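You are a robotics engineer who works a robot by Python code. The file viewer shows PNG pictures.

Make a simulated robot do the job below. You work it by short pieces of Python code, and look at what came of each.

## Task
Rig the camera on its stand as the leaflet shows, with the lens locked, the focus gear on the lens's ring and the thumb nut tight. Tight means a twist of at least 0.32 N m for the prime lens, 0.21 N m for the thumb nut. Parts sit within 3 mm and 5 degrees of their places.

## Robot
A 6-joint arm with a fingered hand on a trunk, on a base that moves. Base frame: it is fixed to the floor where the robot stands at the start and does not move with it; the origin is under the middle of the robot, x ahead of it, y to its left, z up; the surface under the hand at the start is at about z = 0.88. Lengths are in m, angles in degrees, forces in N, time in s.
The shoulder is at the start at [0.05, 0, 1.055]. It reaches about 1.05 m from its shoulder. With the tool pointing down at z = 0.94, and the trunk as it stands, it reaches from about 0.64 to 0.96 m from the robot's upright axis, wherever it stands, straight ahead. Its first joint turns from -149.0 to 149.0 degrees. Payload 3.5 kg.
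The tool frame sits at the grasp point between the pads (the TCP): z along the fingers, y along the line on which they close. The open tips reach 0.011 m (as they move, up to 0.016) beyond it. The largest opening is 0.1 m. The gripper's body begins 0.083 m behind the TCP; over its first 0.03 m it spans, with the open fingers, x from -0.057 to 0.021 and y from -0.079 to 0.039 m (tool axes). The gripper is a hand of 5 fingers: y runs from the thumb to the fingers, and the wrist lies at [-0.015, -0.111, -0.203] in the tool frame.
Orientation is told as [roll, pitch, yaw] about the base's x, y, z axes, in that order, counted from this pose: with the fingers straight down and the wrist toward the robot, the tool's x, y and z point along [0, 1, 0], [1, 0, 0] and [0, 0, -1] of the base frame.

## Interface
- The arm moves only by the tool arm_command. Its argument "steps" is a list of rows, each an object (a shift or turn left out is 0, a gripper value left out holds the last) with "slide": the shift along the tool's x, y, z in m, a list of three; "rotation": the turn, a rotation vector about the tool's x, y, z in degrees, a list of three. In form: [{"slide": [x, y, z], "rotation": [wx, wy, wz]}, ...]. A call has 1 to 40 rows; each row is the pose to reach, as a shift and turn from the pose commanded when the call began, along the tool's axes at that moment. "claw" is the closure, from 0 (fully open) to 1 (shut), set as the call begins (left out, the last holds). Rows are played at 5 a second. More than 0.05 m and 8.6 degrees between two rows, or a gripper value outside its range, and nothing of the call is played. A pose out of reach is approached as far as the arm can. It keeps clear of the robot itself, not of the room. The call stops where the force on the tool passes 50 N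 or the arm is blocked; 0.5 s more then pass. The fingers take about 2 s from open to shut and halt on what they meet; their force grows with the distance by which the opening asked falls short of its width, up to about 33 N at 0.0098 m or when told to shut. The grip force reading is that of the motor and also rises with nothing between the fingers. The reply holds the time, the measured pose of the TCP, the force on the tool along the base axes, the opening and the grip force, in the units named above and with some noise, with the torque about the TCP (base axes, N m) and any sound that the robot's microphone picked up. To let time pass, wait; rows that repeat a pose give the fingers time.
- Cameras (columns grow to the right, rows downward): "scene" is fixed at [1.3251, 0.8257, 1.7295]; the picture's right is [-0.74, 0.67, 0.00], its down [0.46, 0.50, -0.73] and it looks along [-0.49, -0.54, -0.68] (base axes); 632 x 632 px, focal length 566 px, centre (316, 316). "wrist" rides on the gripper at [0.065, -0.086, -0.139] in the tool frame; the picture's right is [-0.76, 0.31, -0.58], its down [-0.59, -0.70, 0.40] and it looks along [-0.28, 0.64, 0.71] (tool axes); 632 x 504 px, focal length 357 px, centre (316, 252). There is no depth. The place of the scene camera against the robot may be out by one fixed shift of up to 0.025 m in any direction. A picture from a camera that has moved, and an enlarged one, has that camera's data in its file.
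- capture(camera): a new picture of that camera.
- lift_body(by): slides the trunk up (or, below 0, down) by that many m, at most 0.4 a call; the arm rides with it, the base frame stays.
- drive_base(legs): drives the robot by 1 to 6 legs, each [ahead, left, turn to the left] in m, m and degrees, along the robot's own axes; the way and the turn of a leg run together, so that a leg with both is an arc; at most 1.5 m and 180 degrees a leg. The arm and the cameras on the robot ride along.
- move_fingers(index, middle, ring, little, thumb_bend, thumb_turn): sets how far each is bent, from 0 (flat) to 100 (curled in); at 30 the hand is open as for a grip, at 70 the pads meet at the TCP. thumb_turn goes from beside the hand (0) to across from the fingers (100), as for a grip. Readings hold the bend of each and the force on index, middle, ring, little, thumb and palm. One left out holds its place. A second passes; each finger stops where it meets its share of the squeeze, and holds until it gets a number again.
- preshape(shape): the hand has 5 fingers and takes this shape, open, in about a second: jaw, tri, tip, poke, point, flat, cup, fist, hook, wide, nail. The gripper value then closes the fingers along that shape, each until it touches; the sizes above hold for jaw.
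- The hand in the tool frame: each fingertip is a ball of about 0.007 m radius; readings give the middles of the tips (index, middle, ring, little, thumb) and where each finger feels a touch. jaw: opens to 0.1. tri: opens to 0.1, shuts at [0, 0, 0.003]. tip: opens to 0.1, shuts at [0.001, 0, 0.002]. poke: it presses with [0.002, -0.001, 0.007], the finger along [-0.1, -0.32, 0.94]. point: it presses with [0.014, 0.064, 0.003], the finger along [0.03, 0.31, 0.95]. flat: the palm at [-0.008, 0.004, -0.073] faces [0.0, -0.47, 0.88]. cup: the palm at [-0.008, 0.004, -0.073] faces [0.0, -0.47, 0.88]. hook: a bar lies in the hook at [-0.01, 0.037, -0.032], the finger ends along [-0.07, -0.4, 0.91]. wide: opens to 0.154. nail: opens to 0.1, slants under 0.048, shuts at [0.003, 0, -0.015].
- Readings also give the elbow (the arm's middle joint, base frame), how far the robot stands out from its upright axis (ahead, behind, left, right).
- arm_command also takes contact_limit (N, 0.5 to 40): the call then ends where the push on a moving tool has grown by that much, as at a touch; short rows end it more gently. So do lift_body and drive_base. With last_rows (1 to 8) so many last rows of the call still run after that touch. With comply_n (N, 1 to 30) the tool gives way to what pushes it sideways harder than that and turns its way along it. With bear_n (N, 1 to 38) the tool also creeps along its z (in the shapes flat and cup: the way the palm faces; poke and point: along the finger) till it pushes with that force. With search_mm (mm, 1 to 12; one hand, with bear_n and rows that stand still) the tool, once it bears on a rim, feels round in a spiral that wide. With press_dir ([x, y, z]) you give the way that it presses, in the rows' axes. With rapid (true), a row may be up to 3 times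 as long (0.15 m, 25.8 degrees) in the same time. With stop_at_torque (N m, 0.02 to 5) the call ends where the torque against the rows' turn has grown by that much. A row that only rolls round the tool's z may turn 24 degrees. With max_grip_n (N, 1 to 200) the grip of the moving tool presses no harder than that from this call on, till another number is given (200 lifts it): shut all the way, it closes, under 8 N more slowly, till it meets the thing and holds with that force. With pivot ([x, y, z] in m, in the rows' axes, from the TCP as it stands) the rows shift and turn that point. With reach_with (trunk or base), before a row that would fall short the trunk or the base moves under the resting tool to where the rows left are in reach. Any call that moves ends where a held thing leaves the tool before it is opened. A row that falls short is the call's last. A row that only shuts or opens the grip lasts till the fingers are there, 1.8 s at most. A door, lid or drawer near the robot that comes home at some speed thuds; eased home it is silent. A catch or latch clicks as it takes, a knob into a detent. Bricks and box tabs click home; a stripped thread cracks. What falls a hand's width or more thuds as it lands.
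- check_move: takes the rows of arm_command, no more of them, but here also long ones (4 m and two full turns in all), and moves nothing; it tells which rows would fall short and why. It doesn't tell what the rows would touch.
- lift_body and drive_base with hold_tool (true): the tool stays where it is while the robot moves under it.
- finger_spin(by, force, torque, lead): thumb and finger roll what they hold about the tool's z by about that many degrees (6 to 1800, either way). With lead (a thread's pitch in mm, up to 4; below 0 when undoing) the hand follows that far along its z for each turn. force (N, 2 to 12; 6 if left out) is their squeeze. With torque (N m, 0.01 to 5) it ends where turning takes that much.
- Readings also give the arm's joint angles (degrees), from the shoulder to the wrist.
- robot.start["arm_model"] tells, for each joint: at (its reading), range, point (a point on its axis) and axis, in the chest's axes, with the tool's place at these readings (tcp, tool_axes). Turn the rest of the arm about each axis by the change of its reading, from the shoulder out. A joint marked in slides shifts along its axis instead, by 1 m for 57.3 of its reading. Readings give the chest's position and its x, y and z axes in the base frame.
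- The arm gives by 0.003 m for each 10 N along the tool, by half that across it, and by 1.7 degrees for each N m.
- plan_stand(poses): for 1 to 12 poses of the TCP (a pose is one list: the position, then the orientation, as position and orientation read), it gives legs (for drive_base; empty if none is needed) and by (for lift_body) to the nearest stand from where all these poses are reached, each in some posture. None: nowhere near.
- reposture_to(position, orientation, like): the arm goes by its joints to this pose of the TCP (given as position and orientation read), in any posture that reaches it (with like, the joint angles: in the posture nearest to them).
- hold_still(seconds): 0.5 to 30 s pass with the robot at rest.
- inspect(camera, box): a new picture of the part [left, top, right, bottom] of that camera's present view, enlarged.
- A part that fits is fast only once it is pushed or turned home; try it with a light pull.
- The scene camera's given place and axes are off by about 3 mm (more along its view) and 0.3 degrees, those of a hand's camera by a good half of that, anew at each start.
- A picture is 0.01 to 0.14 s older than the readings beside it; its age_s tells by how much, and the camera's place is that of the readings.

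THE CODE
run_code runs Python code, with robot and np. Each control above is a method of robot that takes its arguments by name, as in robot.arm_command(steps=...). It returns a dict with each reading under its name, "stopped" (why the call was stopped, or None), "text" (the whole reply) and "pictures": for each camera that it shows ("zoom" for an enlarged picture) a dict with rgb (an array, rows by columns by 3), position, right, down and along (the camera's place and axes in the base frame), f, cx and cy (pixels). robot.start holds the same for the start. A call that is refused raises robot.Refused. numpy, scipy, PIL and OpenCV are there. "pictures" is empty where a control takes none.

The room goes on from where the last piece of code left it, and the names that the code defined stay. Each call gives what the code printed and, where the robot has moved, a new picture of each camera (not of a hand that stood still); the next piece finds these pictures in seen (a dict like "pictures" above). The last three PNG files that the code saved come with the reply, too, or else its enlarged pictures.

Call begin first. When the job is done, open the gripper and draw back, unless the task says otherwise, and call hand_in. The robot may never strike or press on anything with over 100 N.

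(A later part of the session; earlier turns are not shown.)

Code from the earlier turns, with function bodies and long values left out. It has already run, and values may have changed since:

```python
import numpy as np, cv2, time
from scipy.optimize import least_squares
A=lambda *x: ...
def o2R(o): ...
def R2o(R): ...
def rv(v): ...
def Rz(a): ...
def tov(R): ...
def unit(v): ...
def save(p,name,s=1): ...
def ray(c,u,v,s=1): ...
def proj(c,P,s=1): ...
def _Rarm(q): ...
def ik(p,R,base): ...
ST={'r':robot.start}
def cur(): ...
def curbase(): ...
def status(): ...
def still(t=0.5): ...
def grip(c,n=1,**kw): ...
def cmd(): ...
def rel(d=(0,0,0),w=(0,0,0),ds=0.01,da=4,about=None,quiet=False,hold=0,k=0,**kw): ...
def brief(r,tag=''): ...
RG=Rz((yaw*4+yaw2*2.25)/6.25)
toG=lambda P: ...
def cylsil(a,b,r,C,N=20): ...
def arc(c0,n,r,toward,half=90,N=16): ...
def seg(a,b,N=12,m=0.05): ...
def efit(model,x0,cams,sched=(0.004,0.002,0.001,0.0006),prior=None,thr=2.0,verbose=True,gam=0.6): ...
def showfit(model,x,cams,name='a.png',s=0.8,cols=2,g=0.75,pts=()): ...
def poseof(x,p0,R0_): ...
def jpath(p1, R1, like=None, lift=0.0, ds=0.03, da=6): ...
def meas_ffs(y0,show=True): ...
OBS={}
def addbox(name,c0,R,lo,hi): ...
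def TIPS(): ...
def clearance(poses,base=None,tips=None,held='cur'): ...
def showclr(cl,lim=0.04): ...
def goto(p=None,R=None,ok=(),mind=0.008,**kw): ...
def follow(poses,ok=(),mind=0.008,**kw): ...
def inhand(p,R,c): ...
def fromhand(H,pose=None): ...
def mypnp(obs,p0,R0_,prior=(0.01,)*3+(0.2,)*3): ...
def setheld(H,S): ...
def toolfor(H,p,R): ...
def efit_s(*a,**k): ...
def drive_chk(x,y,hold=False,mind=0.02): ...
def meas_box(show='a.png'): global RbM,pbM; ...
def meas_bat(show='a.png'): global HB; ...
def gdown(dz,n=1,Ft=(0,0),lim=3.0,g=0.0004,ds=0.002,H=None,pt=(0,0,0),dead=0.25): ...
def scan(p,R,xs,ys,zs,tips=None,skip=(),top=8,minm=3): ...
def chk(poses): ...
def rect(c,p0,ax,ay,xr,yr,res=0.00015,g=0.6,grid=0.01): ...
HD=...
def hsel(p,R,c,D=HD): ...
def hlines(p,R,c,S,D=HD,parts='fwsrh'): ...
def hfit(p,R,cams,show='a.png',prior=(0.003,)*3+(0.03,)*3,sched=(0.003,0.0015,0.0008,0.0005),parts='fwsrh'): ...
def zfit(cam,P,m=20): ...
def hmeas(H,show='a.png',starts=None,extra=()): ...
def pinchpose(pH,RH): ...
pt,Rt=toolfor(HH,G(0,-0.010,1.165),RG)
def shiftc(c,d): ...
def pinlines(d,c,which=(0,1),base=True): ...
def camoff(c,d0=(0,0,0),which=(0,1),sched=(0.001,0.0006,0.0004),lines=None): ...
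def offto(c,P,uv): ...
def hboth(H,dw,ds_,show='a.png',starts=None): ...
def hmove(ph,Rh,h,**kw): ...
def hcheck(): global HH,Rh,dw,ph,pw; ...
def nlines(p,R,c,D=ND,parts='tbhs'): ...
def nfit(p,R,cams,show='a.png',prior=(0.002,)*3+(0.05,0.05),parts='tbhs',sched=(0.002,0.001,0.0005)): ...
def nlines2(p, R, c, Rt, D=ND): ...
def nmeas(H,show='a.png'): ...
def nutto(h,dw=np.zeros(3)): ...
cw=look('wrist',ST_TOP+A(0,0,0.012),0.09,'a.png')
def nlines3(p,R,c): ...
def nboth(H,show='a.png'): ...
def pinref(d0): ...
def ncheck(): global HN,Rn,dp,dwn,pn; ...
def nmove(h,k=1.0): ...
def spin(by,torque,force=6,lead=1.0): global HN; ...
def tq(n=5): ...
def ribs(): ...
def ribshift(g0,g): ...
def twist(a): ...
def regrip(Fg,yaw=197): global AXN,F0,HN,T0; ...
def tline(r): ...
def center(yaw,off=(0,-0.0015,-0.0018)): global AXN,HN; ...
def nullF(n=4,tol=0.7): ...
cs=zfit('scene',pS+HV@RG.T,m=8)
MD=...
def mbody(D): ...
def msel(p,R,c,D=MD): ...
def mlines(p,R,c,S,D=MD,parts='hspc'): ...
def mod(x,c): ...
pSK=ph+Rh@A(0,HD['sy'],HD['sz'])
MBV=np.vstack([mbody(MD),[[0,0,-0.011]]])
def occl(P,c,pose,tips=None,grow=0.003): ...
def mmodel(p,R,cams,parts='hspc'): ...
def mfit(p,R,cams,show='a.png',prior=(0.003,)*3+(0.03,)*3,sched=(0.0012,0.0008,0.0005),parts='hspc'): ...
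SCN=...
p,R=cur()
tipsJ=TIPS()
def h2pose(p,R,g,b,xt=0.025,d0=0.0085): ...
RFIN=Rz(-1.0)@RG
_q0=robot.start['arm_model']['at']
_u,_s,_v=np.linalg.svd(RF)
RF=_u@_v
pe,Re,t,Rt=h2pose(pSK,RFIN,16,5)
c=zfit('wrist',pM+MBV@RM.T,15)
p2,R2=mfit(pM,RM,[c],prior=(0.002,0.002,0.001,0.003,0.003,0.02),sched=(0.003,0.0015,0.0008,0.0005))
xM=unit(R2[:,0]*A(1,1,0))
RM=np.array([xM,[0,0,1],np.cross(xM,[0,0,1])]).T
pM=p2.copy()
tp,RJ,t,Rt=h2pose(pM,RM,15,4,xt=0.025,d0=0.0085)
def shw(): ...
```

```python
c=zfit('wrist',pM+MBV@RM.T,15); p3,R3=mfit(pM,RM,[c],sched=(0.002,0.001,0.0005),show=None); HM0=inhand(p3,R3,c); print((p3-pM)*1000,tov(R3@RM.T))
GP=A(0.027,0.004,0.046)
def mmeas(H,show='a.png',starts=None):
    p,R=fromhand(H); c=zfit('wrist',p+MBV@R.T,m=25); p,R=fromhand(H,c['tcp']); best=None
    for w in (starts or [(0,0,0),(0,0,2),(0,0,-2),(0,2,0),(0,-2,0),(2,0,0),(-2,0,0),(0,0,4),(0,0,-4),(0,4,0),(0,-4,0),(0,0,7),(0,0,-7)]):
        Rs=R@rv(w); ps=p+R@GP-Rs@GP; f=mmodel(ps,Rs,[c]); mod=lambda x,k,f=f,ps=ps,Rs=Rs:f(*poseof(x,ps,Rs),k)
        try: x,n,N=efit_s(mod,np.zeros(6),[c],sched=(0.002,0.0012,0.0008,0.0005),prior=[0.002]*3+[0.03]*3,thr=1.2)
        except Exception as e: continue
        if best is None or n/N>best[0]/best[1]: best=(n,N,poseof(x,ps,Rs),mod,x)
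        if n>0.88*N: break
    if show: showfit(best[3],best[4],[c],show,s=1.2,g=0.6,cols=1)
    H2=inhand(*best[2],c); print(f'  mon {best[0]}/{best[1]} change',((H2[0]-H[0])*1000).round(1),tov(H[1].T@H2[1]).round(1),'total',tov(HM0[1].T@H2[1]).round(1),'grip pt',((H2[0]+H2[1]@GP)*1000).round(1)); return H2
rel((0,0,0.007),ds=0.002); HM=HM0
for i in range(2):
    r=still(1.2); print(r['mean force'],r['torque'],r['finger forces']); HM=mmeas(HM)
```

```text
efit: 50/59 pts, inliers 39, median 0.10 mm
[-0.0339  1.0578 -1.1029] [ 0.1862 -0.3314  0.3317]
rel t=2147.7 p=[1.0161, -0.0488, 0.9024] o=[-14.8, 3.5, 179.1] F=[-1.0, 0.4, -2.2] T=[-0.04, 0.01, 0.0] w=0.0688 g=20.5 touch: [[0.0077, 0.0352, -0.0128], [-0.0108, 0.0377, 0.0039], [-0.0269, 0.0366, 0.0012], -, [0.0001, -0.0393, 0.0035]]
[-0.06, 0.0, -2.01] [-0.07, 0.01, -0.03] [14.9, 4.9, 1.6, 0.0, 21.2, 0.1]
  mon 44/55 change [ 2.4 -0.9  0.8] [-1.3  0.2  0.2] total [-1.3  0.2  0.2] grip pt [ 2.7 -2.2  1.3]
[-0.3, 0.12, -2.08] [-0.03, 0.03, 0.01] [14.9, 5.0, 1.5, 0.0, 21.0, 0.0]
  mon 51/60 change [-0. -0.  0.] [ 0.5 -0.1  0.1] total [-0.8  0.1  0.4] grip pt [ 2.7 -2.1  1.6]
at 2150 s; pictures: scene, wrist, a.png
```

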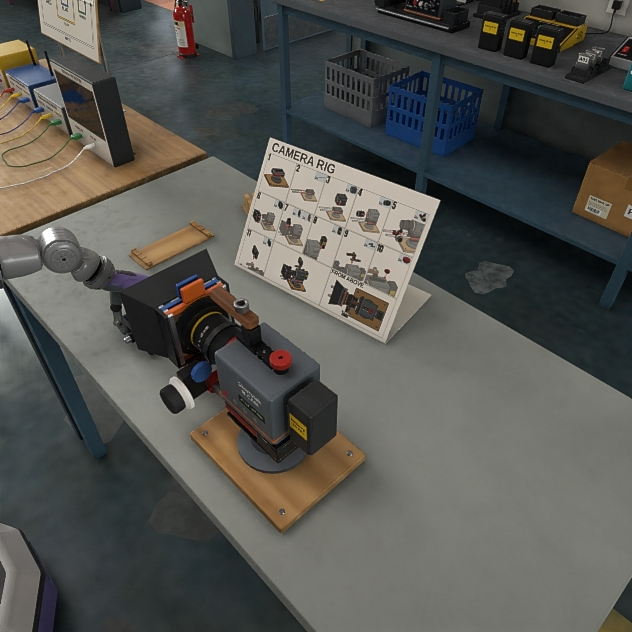

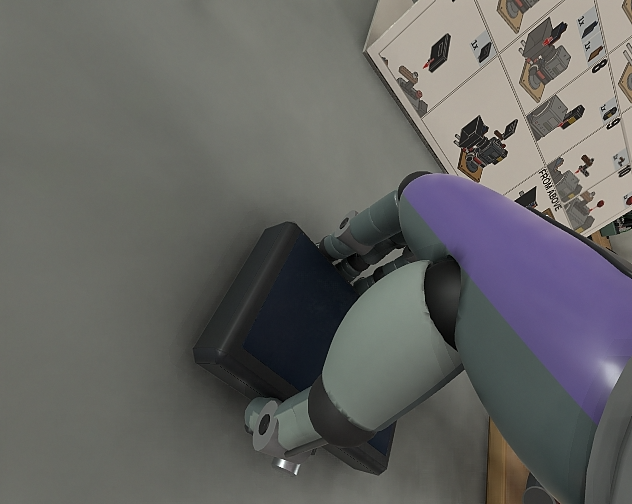

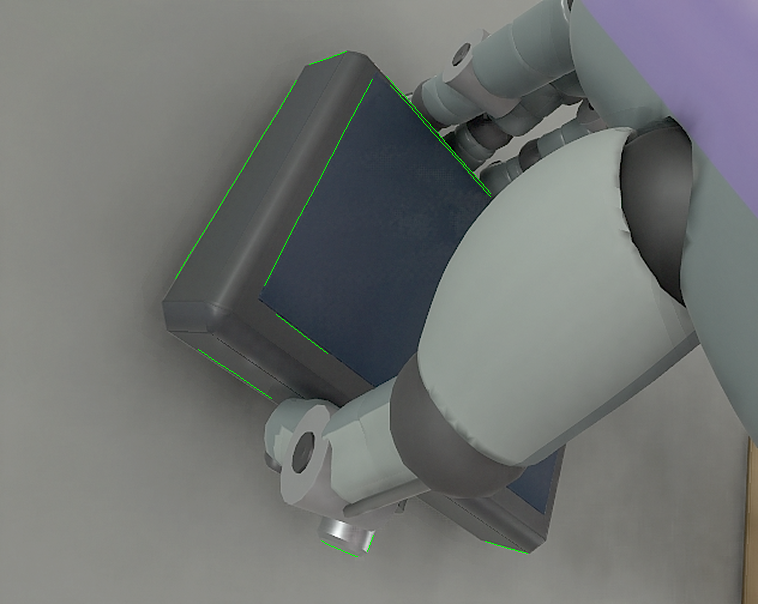

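```python
OBS.pop('monitor',None); OBS.pop('mpin',None)
MS=A([[a,0,b,0.0135] for a in np.linspace(-0.052,0.052,7) for b in np.linspace(0.019,0.073,4)]+[[0,0,0.003,0.0105],[0,0,-0.006,0.006]]); setheld(HM,MS)
rel((0,0,0.02),ds=0.005); r=still(3); print(r['finger forces']); HM=mmeas(HM,None); setheld(HM,MS)
goto(cmd()[0]+A(0.0,-0.08,0.06),ds=0.012); HM=mmeas(HM,None)
_,Re=toolfor(HM,pSK,Rz(-10)@RG)
poses,q0,q1=jpath(A(1.0,-0.27,1.16),Re,like=(120,-70,-90),da=3.5,ds=0.02,lift=0.0); print(q0.round(0),q1.round(0)); follow(poses,run=False)
```

```text
rel t=2151.3 p=[1.0166, -0.0474, 0.9226] o=[-14.8, 3.5, 179.1] F=[-0.2, 0.1, -3.1] T=[-0.04, 0.0, 0.01] w=0.0687 g=20.3 touch: [[0.0073, 0.0352, -0.0129], [-0.012, 0.0361, 0.0032], [-0.028, 0.0355, 0.001], -, [0.0002, -0.0409, 0.0028]]
[12.2, 6.2, 2.8, 0.0, 21.3, 0.1]
  mon 46/62 change [ 0.7  1.3 -1.2] [-1.4  0.6  0.7] total [-2.2  0.6  1. ] grip pt [ 3.4 -1.2 -1.1]
goto t=2157.0 p=[1.0166, -0.1291, 0.9809] o=[-14.8, 3.5, 179.1] F=[-0.1, 0.2, -2.2] T=[-0.09, -0.01, 0.02] w=0.0655 g=19.8 touch: [[0.007, 0.0363, -0.0132], [-0.0108, 0.0387, 0.0036], [-0.0283, 0.0379, 0.0013], -, [-0.0001, -0.0391, 0.0038]]
  mon 48/62 change [-1.7  0.1 -0.8] [ 1.6 -0.3  0.9] total [-0.7  0.4  2. ] grip pt [ 1.7 -0.8 -1.1]
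[  5.  88.   0.   6. -12. -53.  -6.] [  13.   77.    0.    9.  124.  -87. -107.]
{'table': (14, 'held')}
41 rows; sweep [ 0.9346 -0.3715  0.9199] [ 1.1614 -0.0737  1.2367] margin 22.5
at 2157 s; pictures: scene, wrist, 3170_zoom.png, 3174_zoom.png
```

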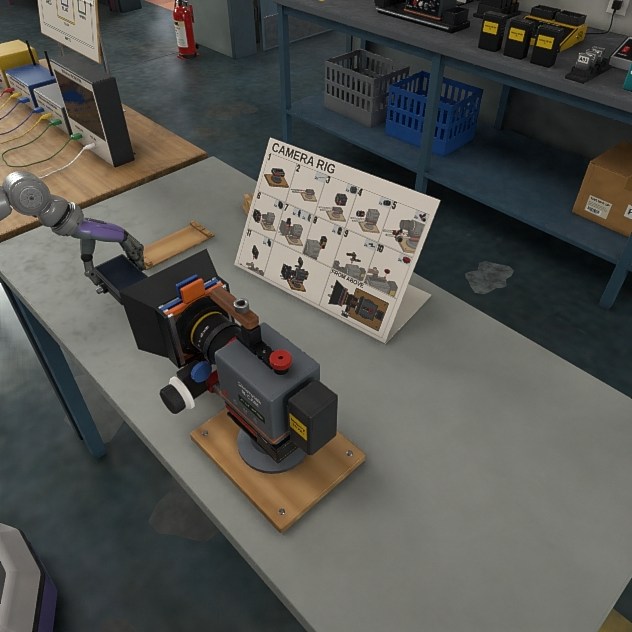

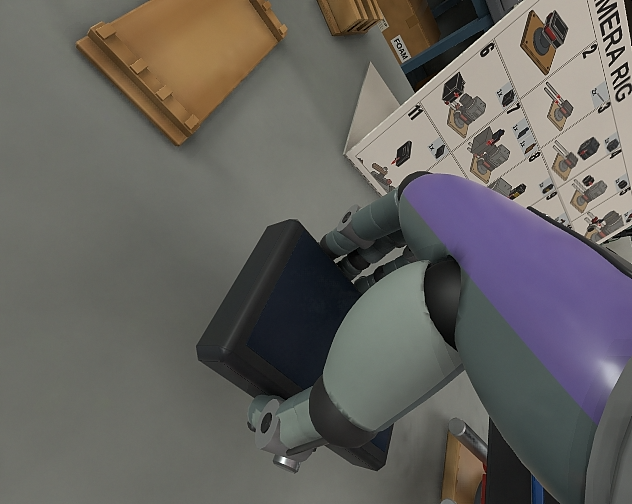

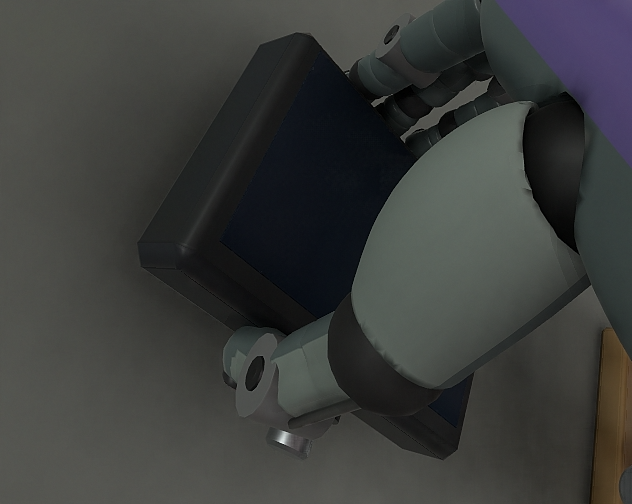

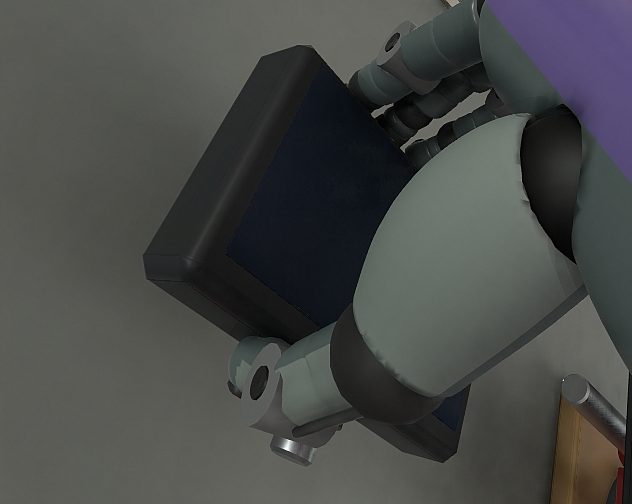

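```python
poses,q0,q1=jpath(A(1.0,-0.27,1.16),Re,like=(120,-70,-90),da=4,ds=0.022,lift=0.03); n=len(poses)
for part in (poses[:n//2],poses[n//2:]):
    follow(part); r=still(0.5); print(r['finger forces']); H2=mmeas(HM); a=np.linalg.norm(tov(HM[1].T@H2[1])); HM=H2; setheld(HM,MS)
    if a>8: print('too much'); break
print(status())
```

```text
{}
18 rows; sweep [ 0.9323 -0.3648  0.9465] [ 1.1587 -0.0742  1.1731] margin 22.5
follow t=2161.0 p=[1.0296, -0.3047, 1.0314] o=[25.3, -24.5, -138.1] F=[0.7, 0.4, -2.2] T=[-0.03, -0.07, 0.02] w=0.0687 g=19.8 touch: [[0.007, 0.0368, -0.013], [-0.0105, 0.0374, 0.0037], [-0.0275, 0.0378, 0.0003], -, [0.0, -0.0394, 0.0027]]
[13.5, 5.7, 2.0, 0.0, 22.1, 0.1]
  mon 39/59 change [-0.  -0.2  0.4] [-1.6  0.6 -1.1] total [-2.3  0.9  0.9] grip pt [ 1.9 -1.5 -1.5]
{}
18 rows; sweep [ 0.936  -0.3712  0.9766] [ 1.1616 -0.1263  1.2377] margin 27.8
follow t=2166.1 p=[1.0017, -0.269, 1.1613] o=[9.0, -85.6, -124.0] F=[-0.4, 0.6, -2.6] T=[0.01, -0.04, 0.01] w=0.0686 g=19.2 touch: [[0.007, 0.0361, -0.0129], [-0.0116, 0.0375, 0.0047], [-0.0273, 0.0366, 0.0012], -, [0.0009, -0.0387, 0.003]]
[11.2, 5.9, 2.2, 0.1, 21.1, 0.0]
  mon 38/61 change [ 0.9 -1.  -2.5] [-0.8  0.5 -2.4] total [-3.1  1.3 -1.6] grip pt [ 3.5 -2.7 -3.7]
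q [13.2, 77.0, 0.0, 9.4, 124.3, -87.3, -106.5] base [  1.7377  -0.2211 179.5      1.2105] ff [11.2, 5.9, 2.2, 0.1, 21.1, 0.0] bend [40.0, 42.0, 42.0, 47.0, 43.0, 99.0] jaw
None
at 2167 s; pictures: scene, wrist, a.png
```

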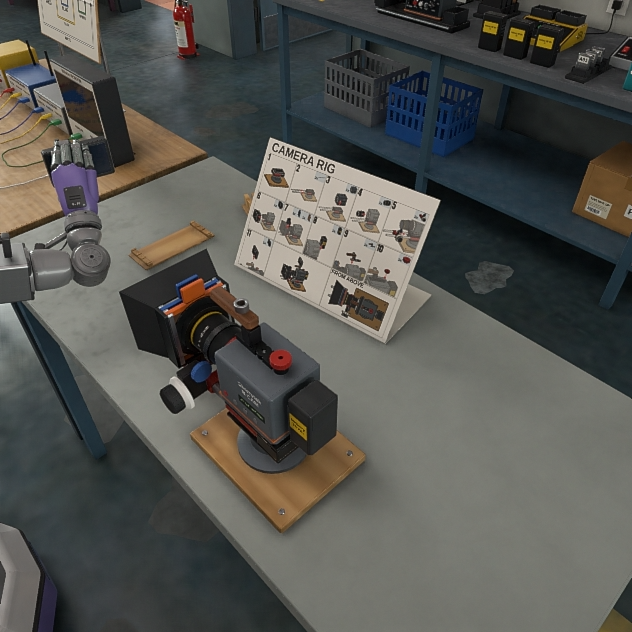

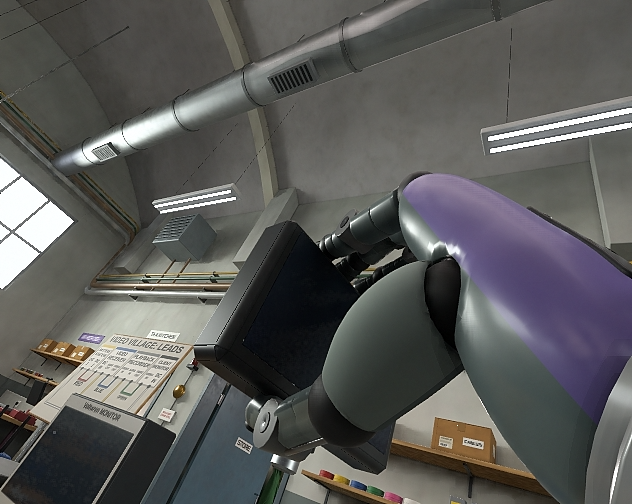

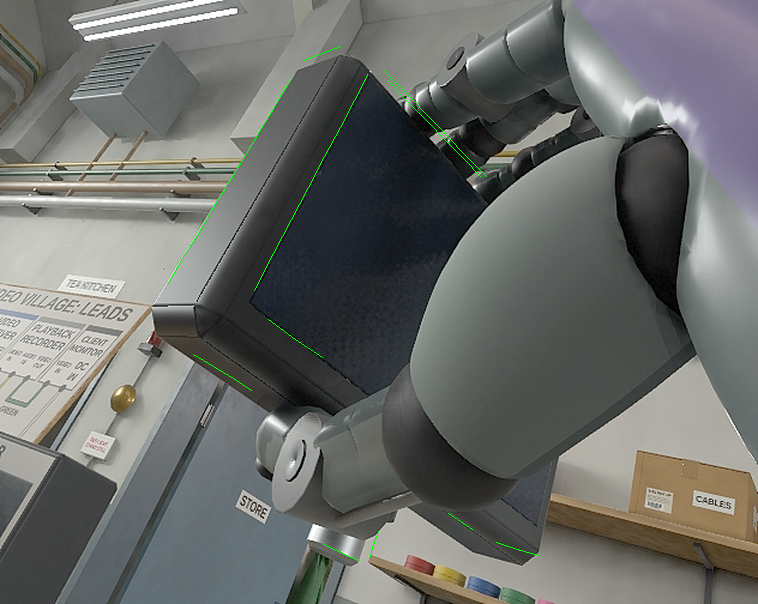

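```python
HMa=HM; HM=(HM0[0]+A(0.001,-0.001,0.0),HM0[1]@rv((-1,0.5,1)))
setheld(HM,MS)
goto(A(1.0,-0.27,1.32),ds=0.02)
drive_chk(1.74,0.37); print(status(),cur()[0])
pt,Rt=toolfor(HM,pSK+A(0,0,0.045),Rz(-10)@RG); print(pt,showclr(clearance([(pt,Rt)])),ik(pt,Rt,curbase())[0])
goto(pt+A(0,0,0.04),Rt,ds=0.015); goto(pt,Rt,ds=0.01); still(0.7)
p,R=fromhand(HM); cw=zfit('wrist',p+MBV@R.T,m=25); cs=zfit('scene',np.vstack([p+MBV@R.T,[pSK-A(0,0,0.02)]]),m=8); save(bright(cw,0.6),'a.png',1.5); save(bright(cs,0.6),'b.png',1.5)
```

```text
goto t=2169.3 p=[1.0, -0.2696, 1.3201] o=[8.9, -85.5, -123.8] F=[0.4, 0.4, -1.5] T=[0.01, -0.07, -0.04] w=0.0656 g=19.9 touch: [[0.006, 0.0367, -0.0119], [-0.0109, 0.0378, 0.0041], [-0.0273, 0.0375, 0.0008], -, [0.0, -0.0389, 0.0024]]
  drive clr {'hsock': (16, 'arm'), 'hwood': (22, 'arm'), 'tabs': (38, 'arm'), 'hpost': (40, 'arm'), 'mb': (46, 'arm'), 'nut': (50, 'arm'), 'stage': (52, 'arm'), 'body': (57, 'arm'), 'pins': (59, 'arm')}
Traceback (most recent call last):
  File "code311", line 4, in <module>
    drive_chk(1.74,0.37); print(status(),cur()[0])
    ~~~~~~~~~^^^^^^^^^^^
  File "code155", line 11, in drive_chk
    if min(v[0] for v in worst.values())<mind: raise Halt('drive clearance')
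                                               ^^^^^^^^^^^^^^^^^^^^^^^^^^^^^
Halt: drive clearance
at 2169 s; pictures: scene, wrist
```

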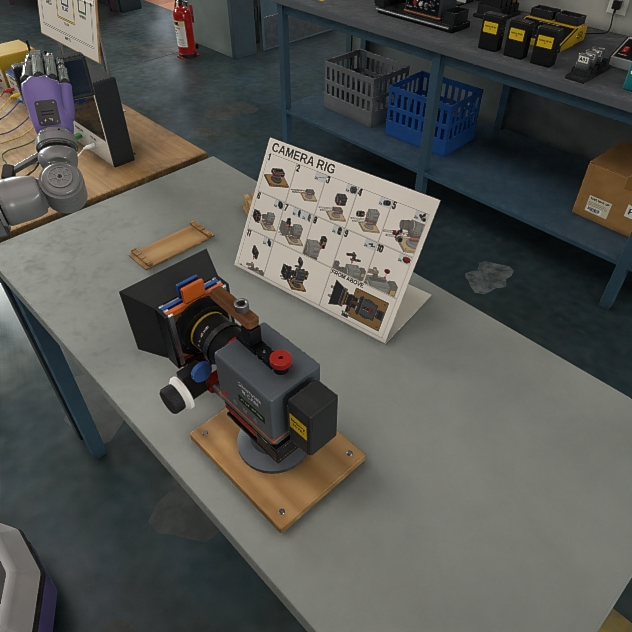

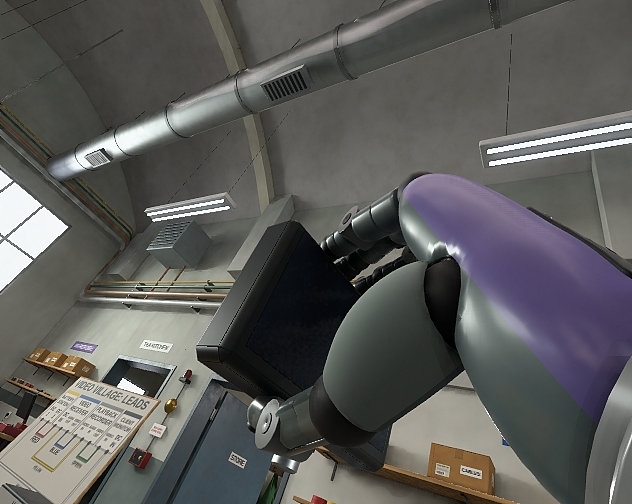

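```python
goto(A(1.04,-0.27,1.35),ds=0.02)
drive_chk(1.74,0.40); print(status(),cur()[0])
pt,Rt=toolfor(HM,pSK+A(0,0,0.045),Rz(-10)@RG); print(pt,showclr(clearance([(pt,Rt)])),ik(pt,Rt,curbase())[0])
goto(pt+A(0,0,0.04),Rt,ds=0.015); goto(pt,Rt,ds=0.01); still(0.7)
p,R=fromhand(HM); cw=zfit('wrist',p+MBV@R.T,m=25); cs=zfit('scene',np.vstack([p+MBV@R.T,[pSK-A(0,0,0.02)]]),m=8); save(bright(cw,0.6),'a.png',1.5); save(bright(cs,0.6),'b.png',1.5)
```

```text
goto t=2170.7 p=[1.0391, -0.2699, 1.3498] o=[9.3, -85.5, -124.1] F=[0.7, 0.1, -1.7] T=[0.0, -0.04, -0.04] w=0.0655 g=20.1 touch: [[0.0078, 0.0359, -0.0127], [-0.0106, 0.0384, 0.0042], [-0.0281, 0.0379, 0.0009], -, [0.0002, -0.039, 0.0029]]
  drive clr {}
drive t=2174.4 p=[1.0421, 0.349, 1.3498] o=[9.0, -85.5, -124.2] F=[-0.5, -0.3, -2.5] T=[0.02, -0.02, 0.01] w=0.0652 g=19.9 touch: [[0.0069, 0.0366, -0.0116], [-0.0107, 0.0386, 0.0041], [-0.0263, 0.0371, 0.0008], -, [0.0014, -0.0389, 0.0027]]
  base [  1.744    0.3958 179.4      1.2111]
q [14.0, 94.3, 0.0, 6.4, 122.4, -78.5, -91.5] base [  1.744    0.3958 179.4      1.2111] ff [10.1, 6.7, 2.3, 0.0, 21.1, 0.1] bend [42.0, 42.0, 42.0, 47.0, 43.0, 99.0] jaw
None [1.0421 0.349  1.3498]
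[1.029  0.3136 1.2732] {'hsock': (33, 'held')} [ 10.4897  86.9589   0.       7.0923 123.4607 -80.2905 -99.0483]
goto t=2176.1 p=[1.0295, 0.3116, 1.3131] o=[10.8, -85.5, -124.9] F=[0.1, 0.2, -2.1] T=[0.03, -0.05, -0.01] w=0.0652 g=19.9 touch: [[0.0069, 0.0371, -0.0122], [-0.0112, 0.0372, 0.0045], [-0.0269, 0.037, 0.0008], -, [0.0004, -0.0394, 0.0031]]
goto t=2177.8 p=[1.0287, 0.3138, 1.2727] o=[7.7, -84.9, -121.7] F=[0.8, 0.4, -2.1] T=[0.01, -0.02, 0.01] w=0.0652 g=19.9 touch: [[0.0076, 0.0359, -0.0119], [-0.0104, 0.0378, 0.0042], [-0.0275, 0.0369, 0.0007], -, [0.0008, -0.0391, 0.0029]]
at 2179 s; pictures: scene, wrist, a.png, b.png
```

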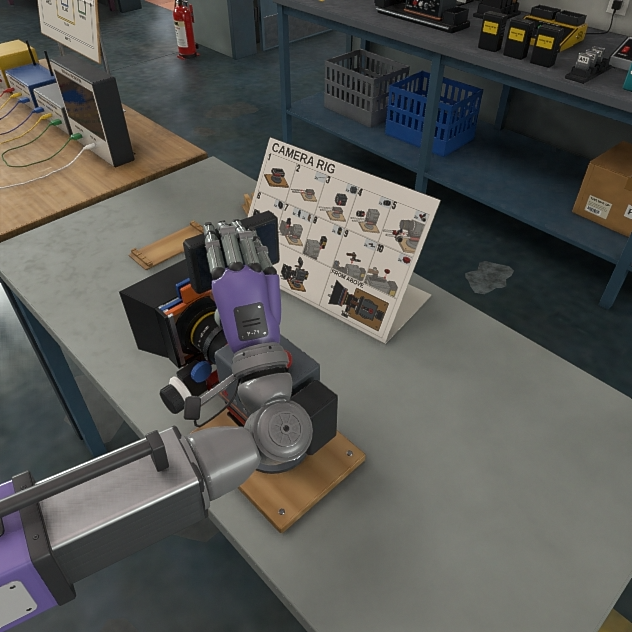

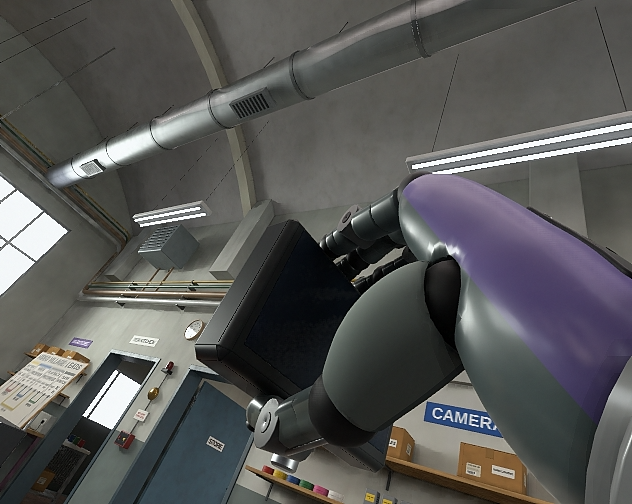

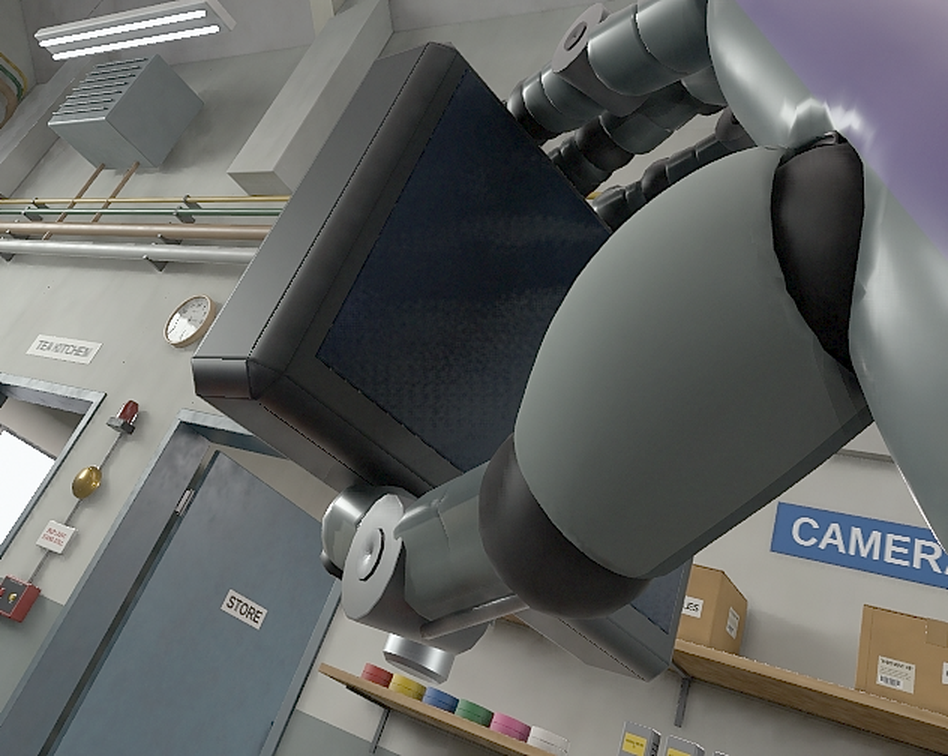

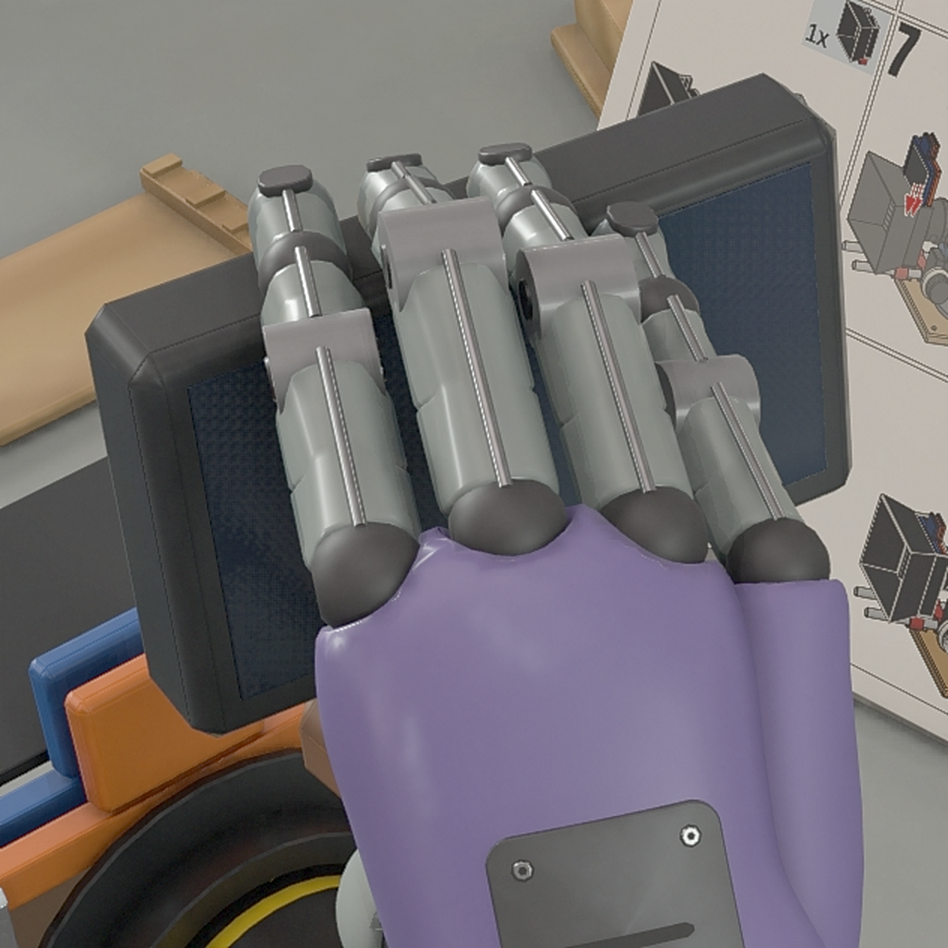

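```python
s=1.5; p,R=fromhand(HM)
res=mypnp([(cs,SCN['D'],A(188,387)/s),(cs,SCN['C'],A(240,698)/s),(cs,SCN['A'],A(811,161)/s),(cs,SCN['B'],A(826,470)/s),(cw,SCN['C'],A(316,356)/s),(cw,SCN['D'],A(468,69)/s),(cw,SCN['B'],A(669,634)/s)],p,R)
print(toG(res[0])*1000,RG.T@tov(res[1]@RG.T))
def mlines2(p,R,c):
    W=lambda P:p+A(P)@R.T; D=MD; C=c['position']; L=[]; w,t,z0,z1,ch=D['w'],D['t'],D['z0'],D['z1'],D['ch']; sw,sy,s0,s1=D['sw'],D['sy'],D['s0'],D['s1']
    S=lambda a,b,n:L.append(seg(W(a),W(b),n,0.0))
    if c['cam']=='scene':
        S((sw,sy,s0+0.003),(sw,sy,s1-0.003),10); S((-sw,sy,s0+0.003),(-sw,sy,s1-0.003),10)
        S((-0.052,sy,s1),(-0.03,sy,s1),5); S((0.053,sy,s1),(0.044,sy,s1),3); S((0.053,sy,s0),(0.046,sy,s0),3)
        S((-0.056,-t+ch,z1),(-0.02,-t+ch,z1),8); S((0.057,-t+ch,z1),(0.04,-t+ch,z1),4)
        S((w,-t+ch,z0+0.008),(w,-t+ch,z1-0.008),10); S((-w+ch*0,t-ch,z0+0.008),(-w+ch*0,t-ch,z1-0.008),10) if ((C-p)@R)[1]*0.0+(((C-p)@R)[0]+w)<(((C-p)@R)[1]-t) else S((-w+ch,t,z0+0.008),(-w+ch,t,z1-0.008),10)
    else:
        S((sw,sy,s0+0.003),(sw,sy,s1-0.003),10); S((0.052,sy,s0),(0.028,sy,s0),6); S((0.052,sy,s1),(0.01,sy,s1),6)
        S((w,-t+ch,z0+0.006),(w,-t+ch,z1-0.006),10); S((0.055,-t+ch,z0),(0.036,-t+ch,z0),5); S((-0.03,-t+ch,z0),(-0.055,-t+ch,z0),5)
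        S((-w+ch,t,z0+0.005),(-w+ch,t,z0+0.028),5); S((-sw,sy,s0+0.002),(-sw,sy,s0+0.02),4)
        u=R[:,2]; L+=cylsil(W((0,0,-D['pl']+0.0014)),W((0,0,-D['pl']+0.0042)),D['pr'],C,3); L.append(arc(W((0,0,-D['pl'])),u,D['pr']-0.001,(C-p)*(1 if ((C-p)@R)[2]>-D['pl'] else -1),55,7))
    return L
def mboth(p,R,dw0,show='a.png',sched=(0.0015,0.001,0.0006,0.0004),pdw=0.0015):
    cw=zfit('wrist',p+dw0+MBV@R.T,m=25); cs=zfit('scene',p+MBV@R.T,m=8)
    def mod(x,c):
        a,b=poseof(x,p,R); return mlines2(a+(dw0+x[6:9] if c['cam']=='wrist' else 0),b,c)
    x=efit(mod,np.zeros(9),[cw,cs],sched=sched,prior=[0.003]*3+[0.03]*3+[pdw]*3,thr=1.2)
    if show: showfit(mod,x,[cw,cs],show,s=1.1,g=0.6,cols=2)
    a,b=poseof(x,p,R); d=dw0+x[6:9]; tipp=a+b@A(0,0,-MD['pl'])
    print('  pin tip vs socket',(RG.T@(tipp-pSK)*1000).round(2),'rot G',(RG.T@tov(b@RG.T)).round(2),'dw',(d*1000).round(2)); return a,b,d,inhand(a+d,b,cw)
pm,Rm,dwm,HM=mboth(res[0],res[1],np.zeros(3))
```

```text
pnp res px 6.300000000000001
[   2.2213  -54.0298 1225.5462] [-1.0873 -0.5642 -9.48  ]
efit: 120/127 pts, inliers 109, median 0.08 mm
  pin tip vs socket [ 2.58  0.78 32.49] rot G [ 0.35 -0.71 -9.08] dw [3.45 1.01 1.55]
at 2179 s; pictures: a.png
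```

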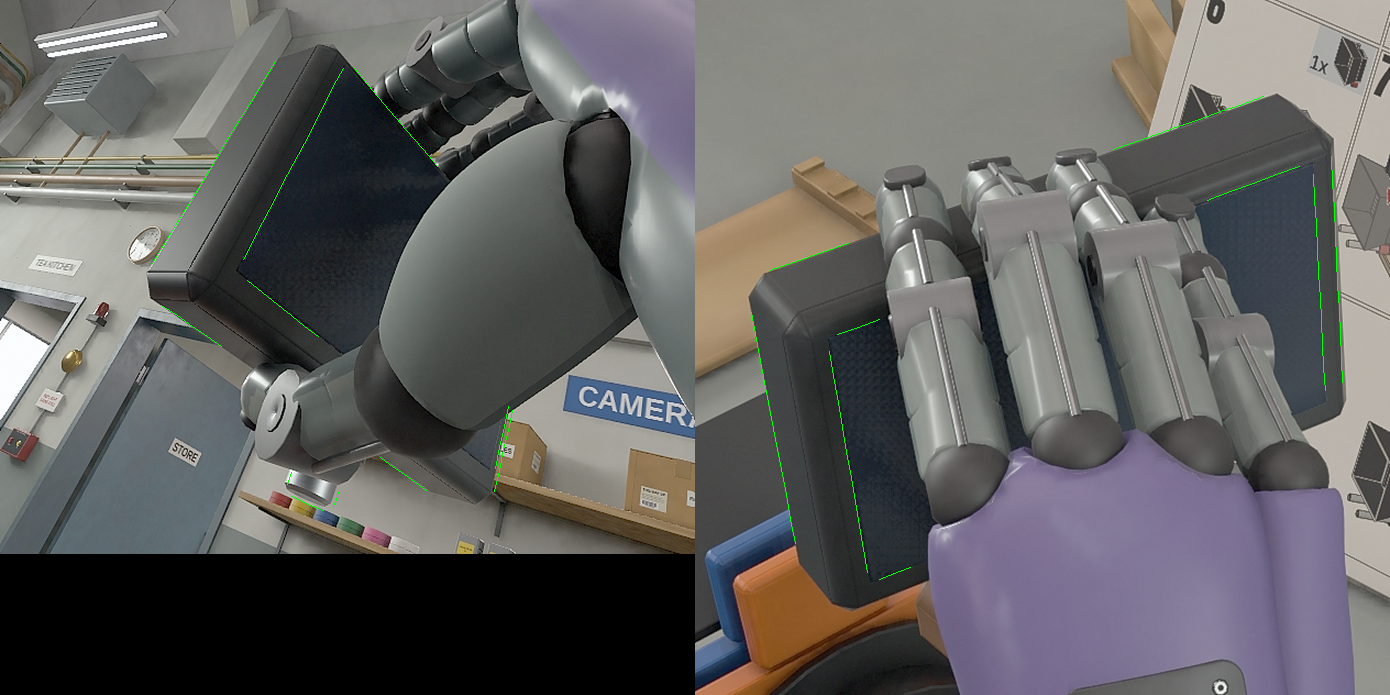

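```python
def pnp2(obs,p,R,dw0=np.zeros(3),pdw=0.002):
    def f(x):
        a,b=poseof(x,p,R); out=[]
        for c,P,uv in obs:
            Q=a+b@P+(dw0+x[6:9] if c['cam']=='wrist' else 0); out.append((proj(c,Q)-A(uv))*((Q-c['position'])@c['along'])/c['f']/0.0002)
        return np.concatenate(out+[x[6:9]/pdw])
    s_=least_squares(f,np.zeros(9),x_scale=0.001); print('res mm',(s_.fun[:-3]*0.2).round(1)); return (*poseof(s_.x,p,R),dw0+s_.x[6:9])
obs=[(cs,SCN['D'],A(188,387)/s),(cs,SCN['C'],A(240,698)/s),(cs,SCN['A'],A(811,161)/s),(cs,SCN['B'],A(826,470)/s),(cw,SCN['C'],A(316,356)/s),(cw,SCN['D'],A(468,69)/s),(cw,SCN['B'],A(669,634)/s),(cw,A(0,0,-MD['pl']),A(415,671)/s)]
a,b,d=pnp2(obs,pm,Rm); print((RG.T@(a+b@A(0,0,-MD['pl'])-pSK)*1000).round(2),(RG.T@tov(b@RG.T)).round(2),d*1000)
pm,Rm,dwm,HM=mboth(a,b,d,sched=(0.0008,0.0006,0.0004))
```

```text
res mm [-0.2 -0.1  0.1  0.3 -0.   0.1  0.2 -0.3  0.1  0.1 -0.1 -0.   0.1  0.4 -0.1 -0.4]
[ 1.59 -0.57 31.73] [ 0.13 -0.67 -9.42] [ 2.0381 -0.3571  3.8377]
efit: 123/127 pts, inliers 104, median 0.12 mm
  pin tip vs socket [ 1.62 -0.58 32.11] rot G [-0.32 -0.28 -9.33] dw [3.01 0.27 3.37]
at 2179 s; pictures: a.png
```

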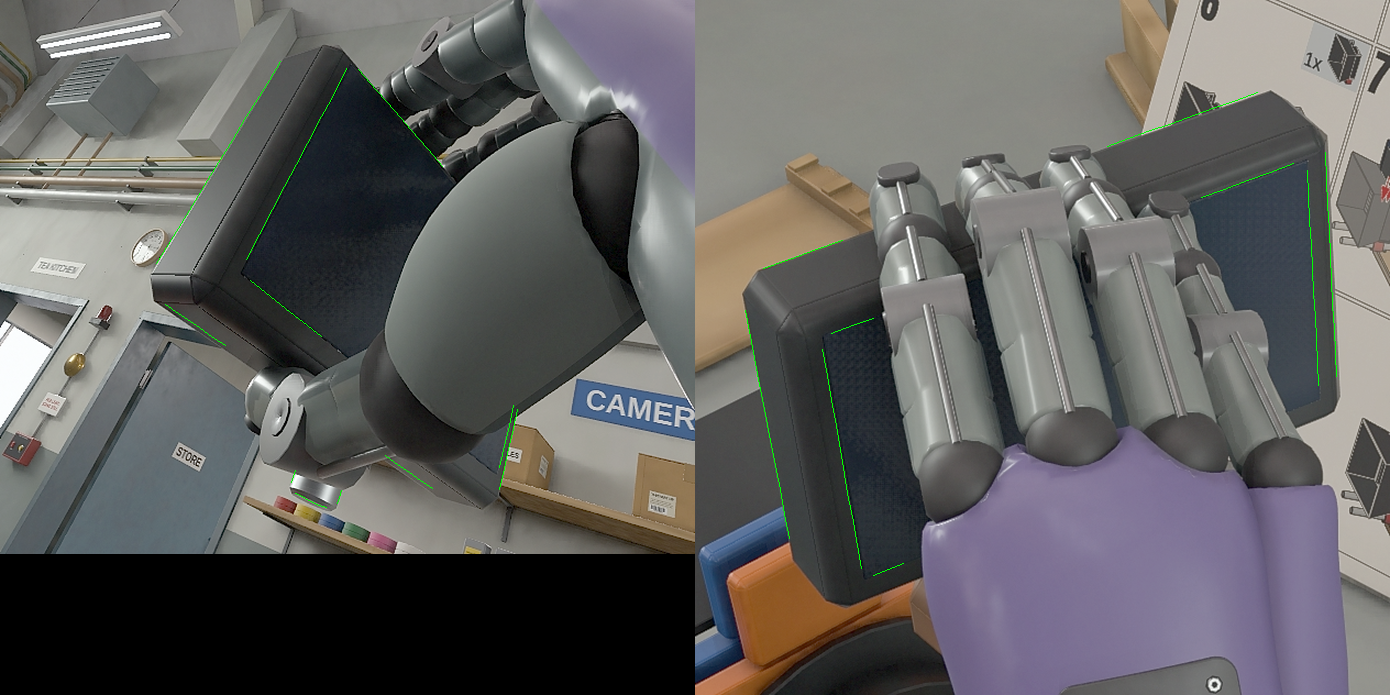

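```python
def mmove(d,w=(0,0,0),**kw):
    p,R=cur(); pc,Rc=cmd(); tipw=pm+dwm+Rm@A(0,0,-MD['pl']); dR=rv(w); pn_=tipw+A(d)+dR@(p-tipw); Rn_=dR@R
    return rel(pn_-pc,tov(Rn_@Rc.T),ds=kw.pop('ds',0.005),da=1.5,quiet=True,**kw)
def mupd(**kw):
    global pm,Rm,dwm,HM
    p,R=fromhand(HM); pm,Rm,dwm,HM=mboth(p-dwm,R,dwm,**kw)
tipp=pm+Rm@A(0,0,-MD['pl']); mmove(pSK+A(-0.0005,-0.0008,0.005)-tipp,contact_limit=3); brief(still(0.7)); mupd(sched=(0.002,0.001,0.0006,0.0004))
k=look('wrist',pSK+dwm+A(0,0,0.004),0.05); save(bright(k,0.7),'b.png',1.5)
```

```text
t=2180.8 p=[1.0257, 0.3146, 1.2454] o=[7.6, -85.2, -121.5] F=[-0.2, 0.08, -2.1] T=[-0.01, -0.07, 0.0] w=0.0652 g=19.6 touch: [[0.0075, 0.0361, -0.0131], [-0.0122, 0.0383, 0.0038], [-0.027, 0.0362, 0.0023], -, [0.0012, -0.0386, 0.003]]
efit: 127/127 pts, inliers 106, median 0.07 mm
  pin tip vs socket [ 0.06 -0.4   5.04] rot G [-0.27 -0.93 -8.53] dw [ 1.15 -0.04  2.76]
at 2181 s; pictures: scene, wrist, a.png, b.png
```

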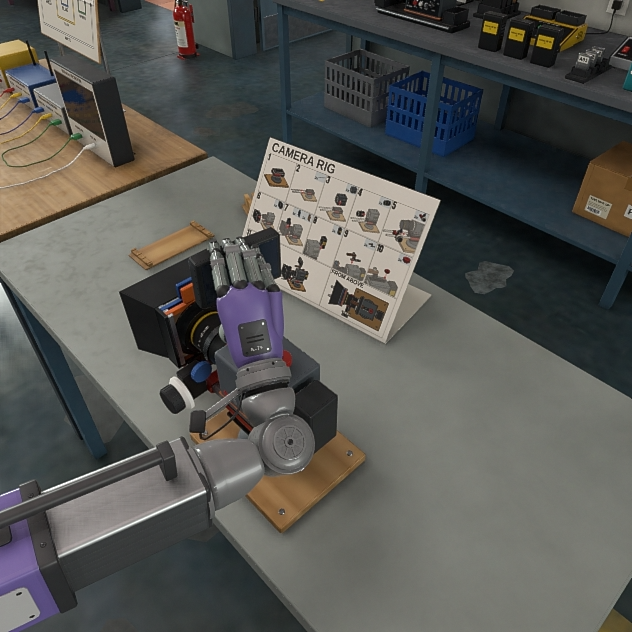

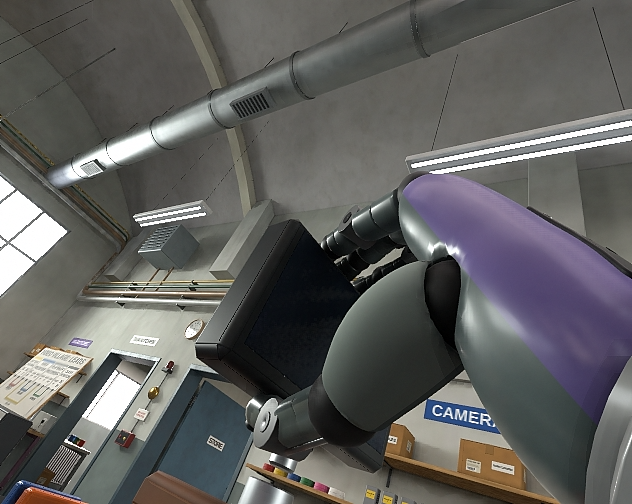

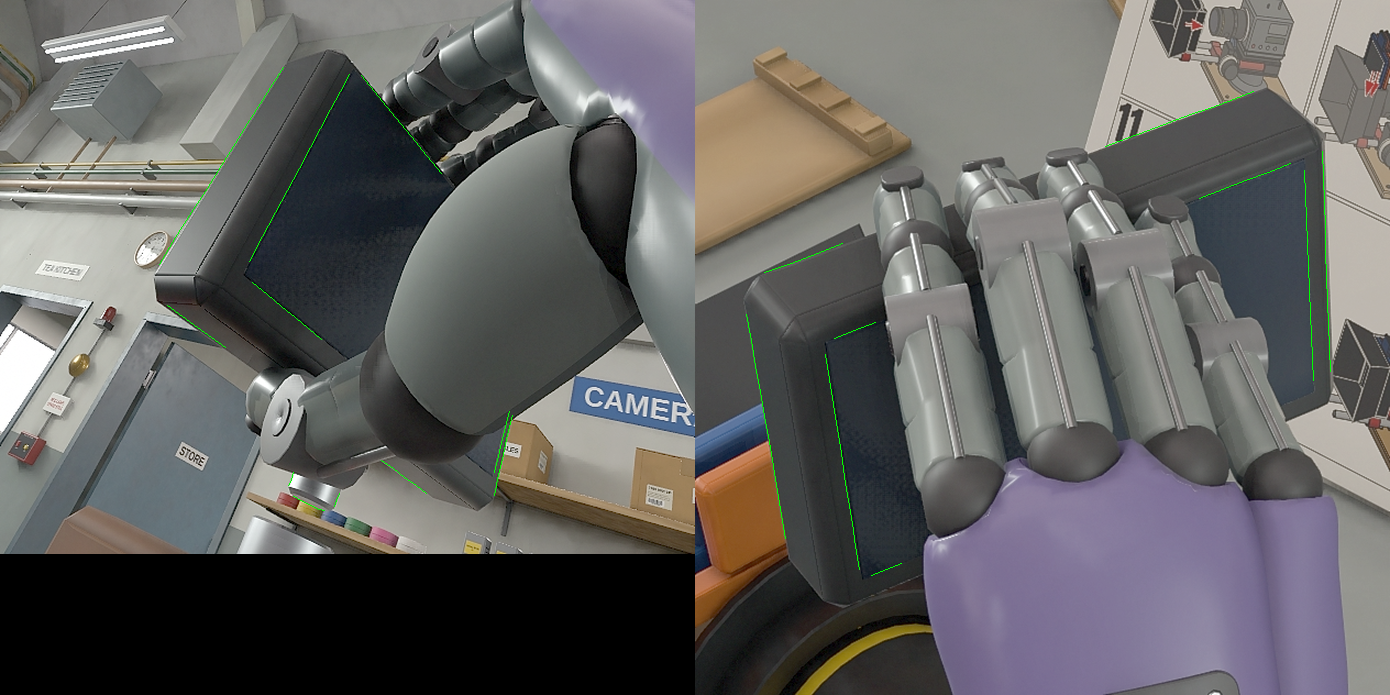

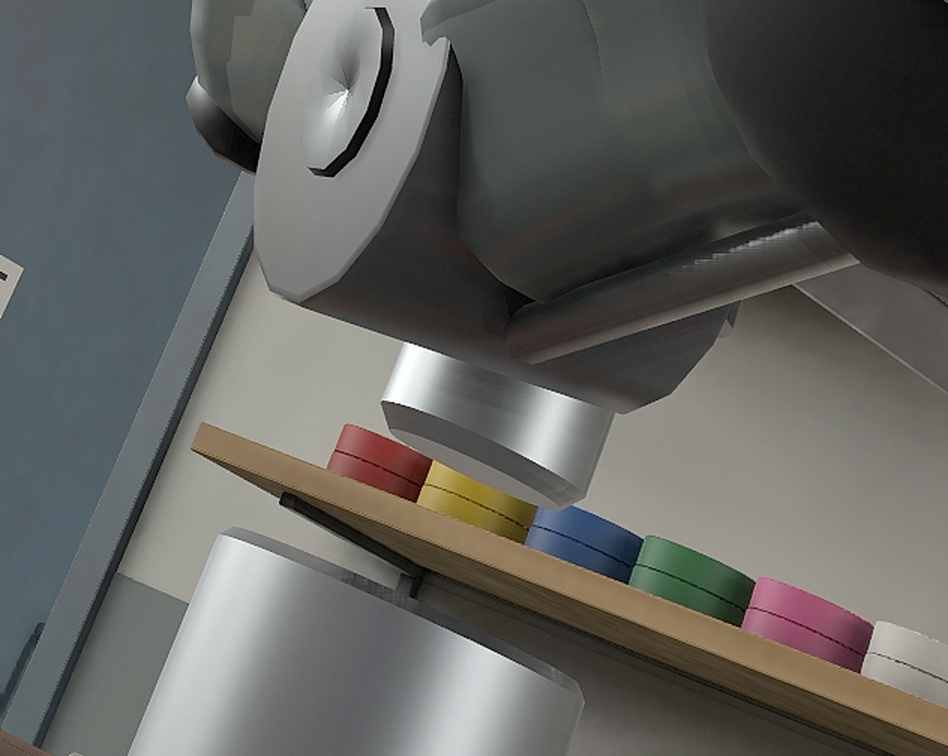

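```python
def pinsock(k,up,us,s=1.5):
    # returns the pin tip relative to the socket mouth: wrist picture gives two directions, the scene ray the rest
    Ps=pSK-A(0,0,0.0007); d=offto(k,Ps,A(us)/s); C=k['position']-d; r1=ray(k,*up,s)
    Q=pm+Rm@A(0,0,-MD['pl']+0.001); Cs=cs['position']; r2=unit(Q-Cs); M=np.zeros((3,3)); b=np.zeros(3)
    for c0,r_,w in((C,r1,3),(Cs,r2,1)): Pp=(np.eye(3)-np.outer(r_,r_))*w; M+=Pp; b+=Pp@c0
    X=np.linalg.solve(M,b); print('  wrist offset',(d*1000).round(1),'view',(RG.T@r1).round(2),'miss',round(np.linalg.norm(np.cross(X-Cs,r2))*1000,2))
    return X-A(0,0,0.001)-pSK
e=pinsock(k,(484,449.5),(401.5,617)); print((RG.T@e*1000).round(2))
dist=lambda a,b,r:2*r*k['f']*1.5/np.hypot(*(A(a)-A(b)))
print(dist((382,402),(586,497),MD['pr']),dist((219,534),(584,700),HD['sr']),(pSK-k['position'])@k['along'])
```

```text
wrist offset [ 1.3 -1.6  1.3] view [-0.81 -0.58  0.09] miss 0.52
[0.83 1.64 6.57]
0.15304866779076054 0.14986847364208952 0.14899428074412846
at 2181 s; pictures: none, as the robot has not moved
```

```python
mmove(-e+A(0,0,0.0025),RG@A(0.2,0.7,-1),ds=0.003); r=still(1.0); F0=A(r['mean force']); brief(r); mupd(sched=(0.002,0.001,0.0006,0.0004))
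k=look('wrist',pSK+dwm+A(0,0,0.002),0.05); save(bright(k,0.7),'b.png',1.5)
```

```text
t=2182.5 p=[1.0256, 0.3122, 1.2409] o=[1.5, -85.4, -116.0] F=[-0.11, -0.04, -2.18] T=[-0.01, -0.04, 0.01] w=0.0652 g=20.7 touch: [[0.0069, 0.0368, -0.0127], [-0.0104, 0.038, 0.0033], [-0.0266, 0.0374, 0.0008], -, [-0.0004, -0.0389, 0.0026]]
efit: 111/127 pts, inliers 90, median 0.08 mm
  pin tip vs socket [-1.81 -2.67  0.56] rot G [-1.24 -0.04 -9.09] dw [-0.05 -0.96  3.06]
at 2183 s; pictures: scene, wrist, a.png, b.png
```

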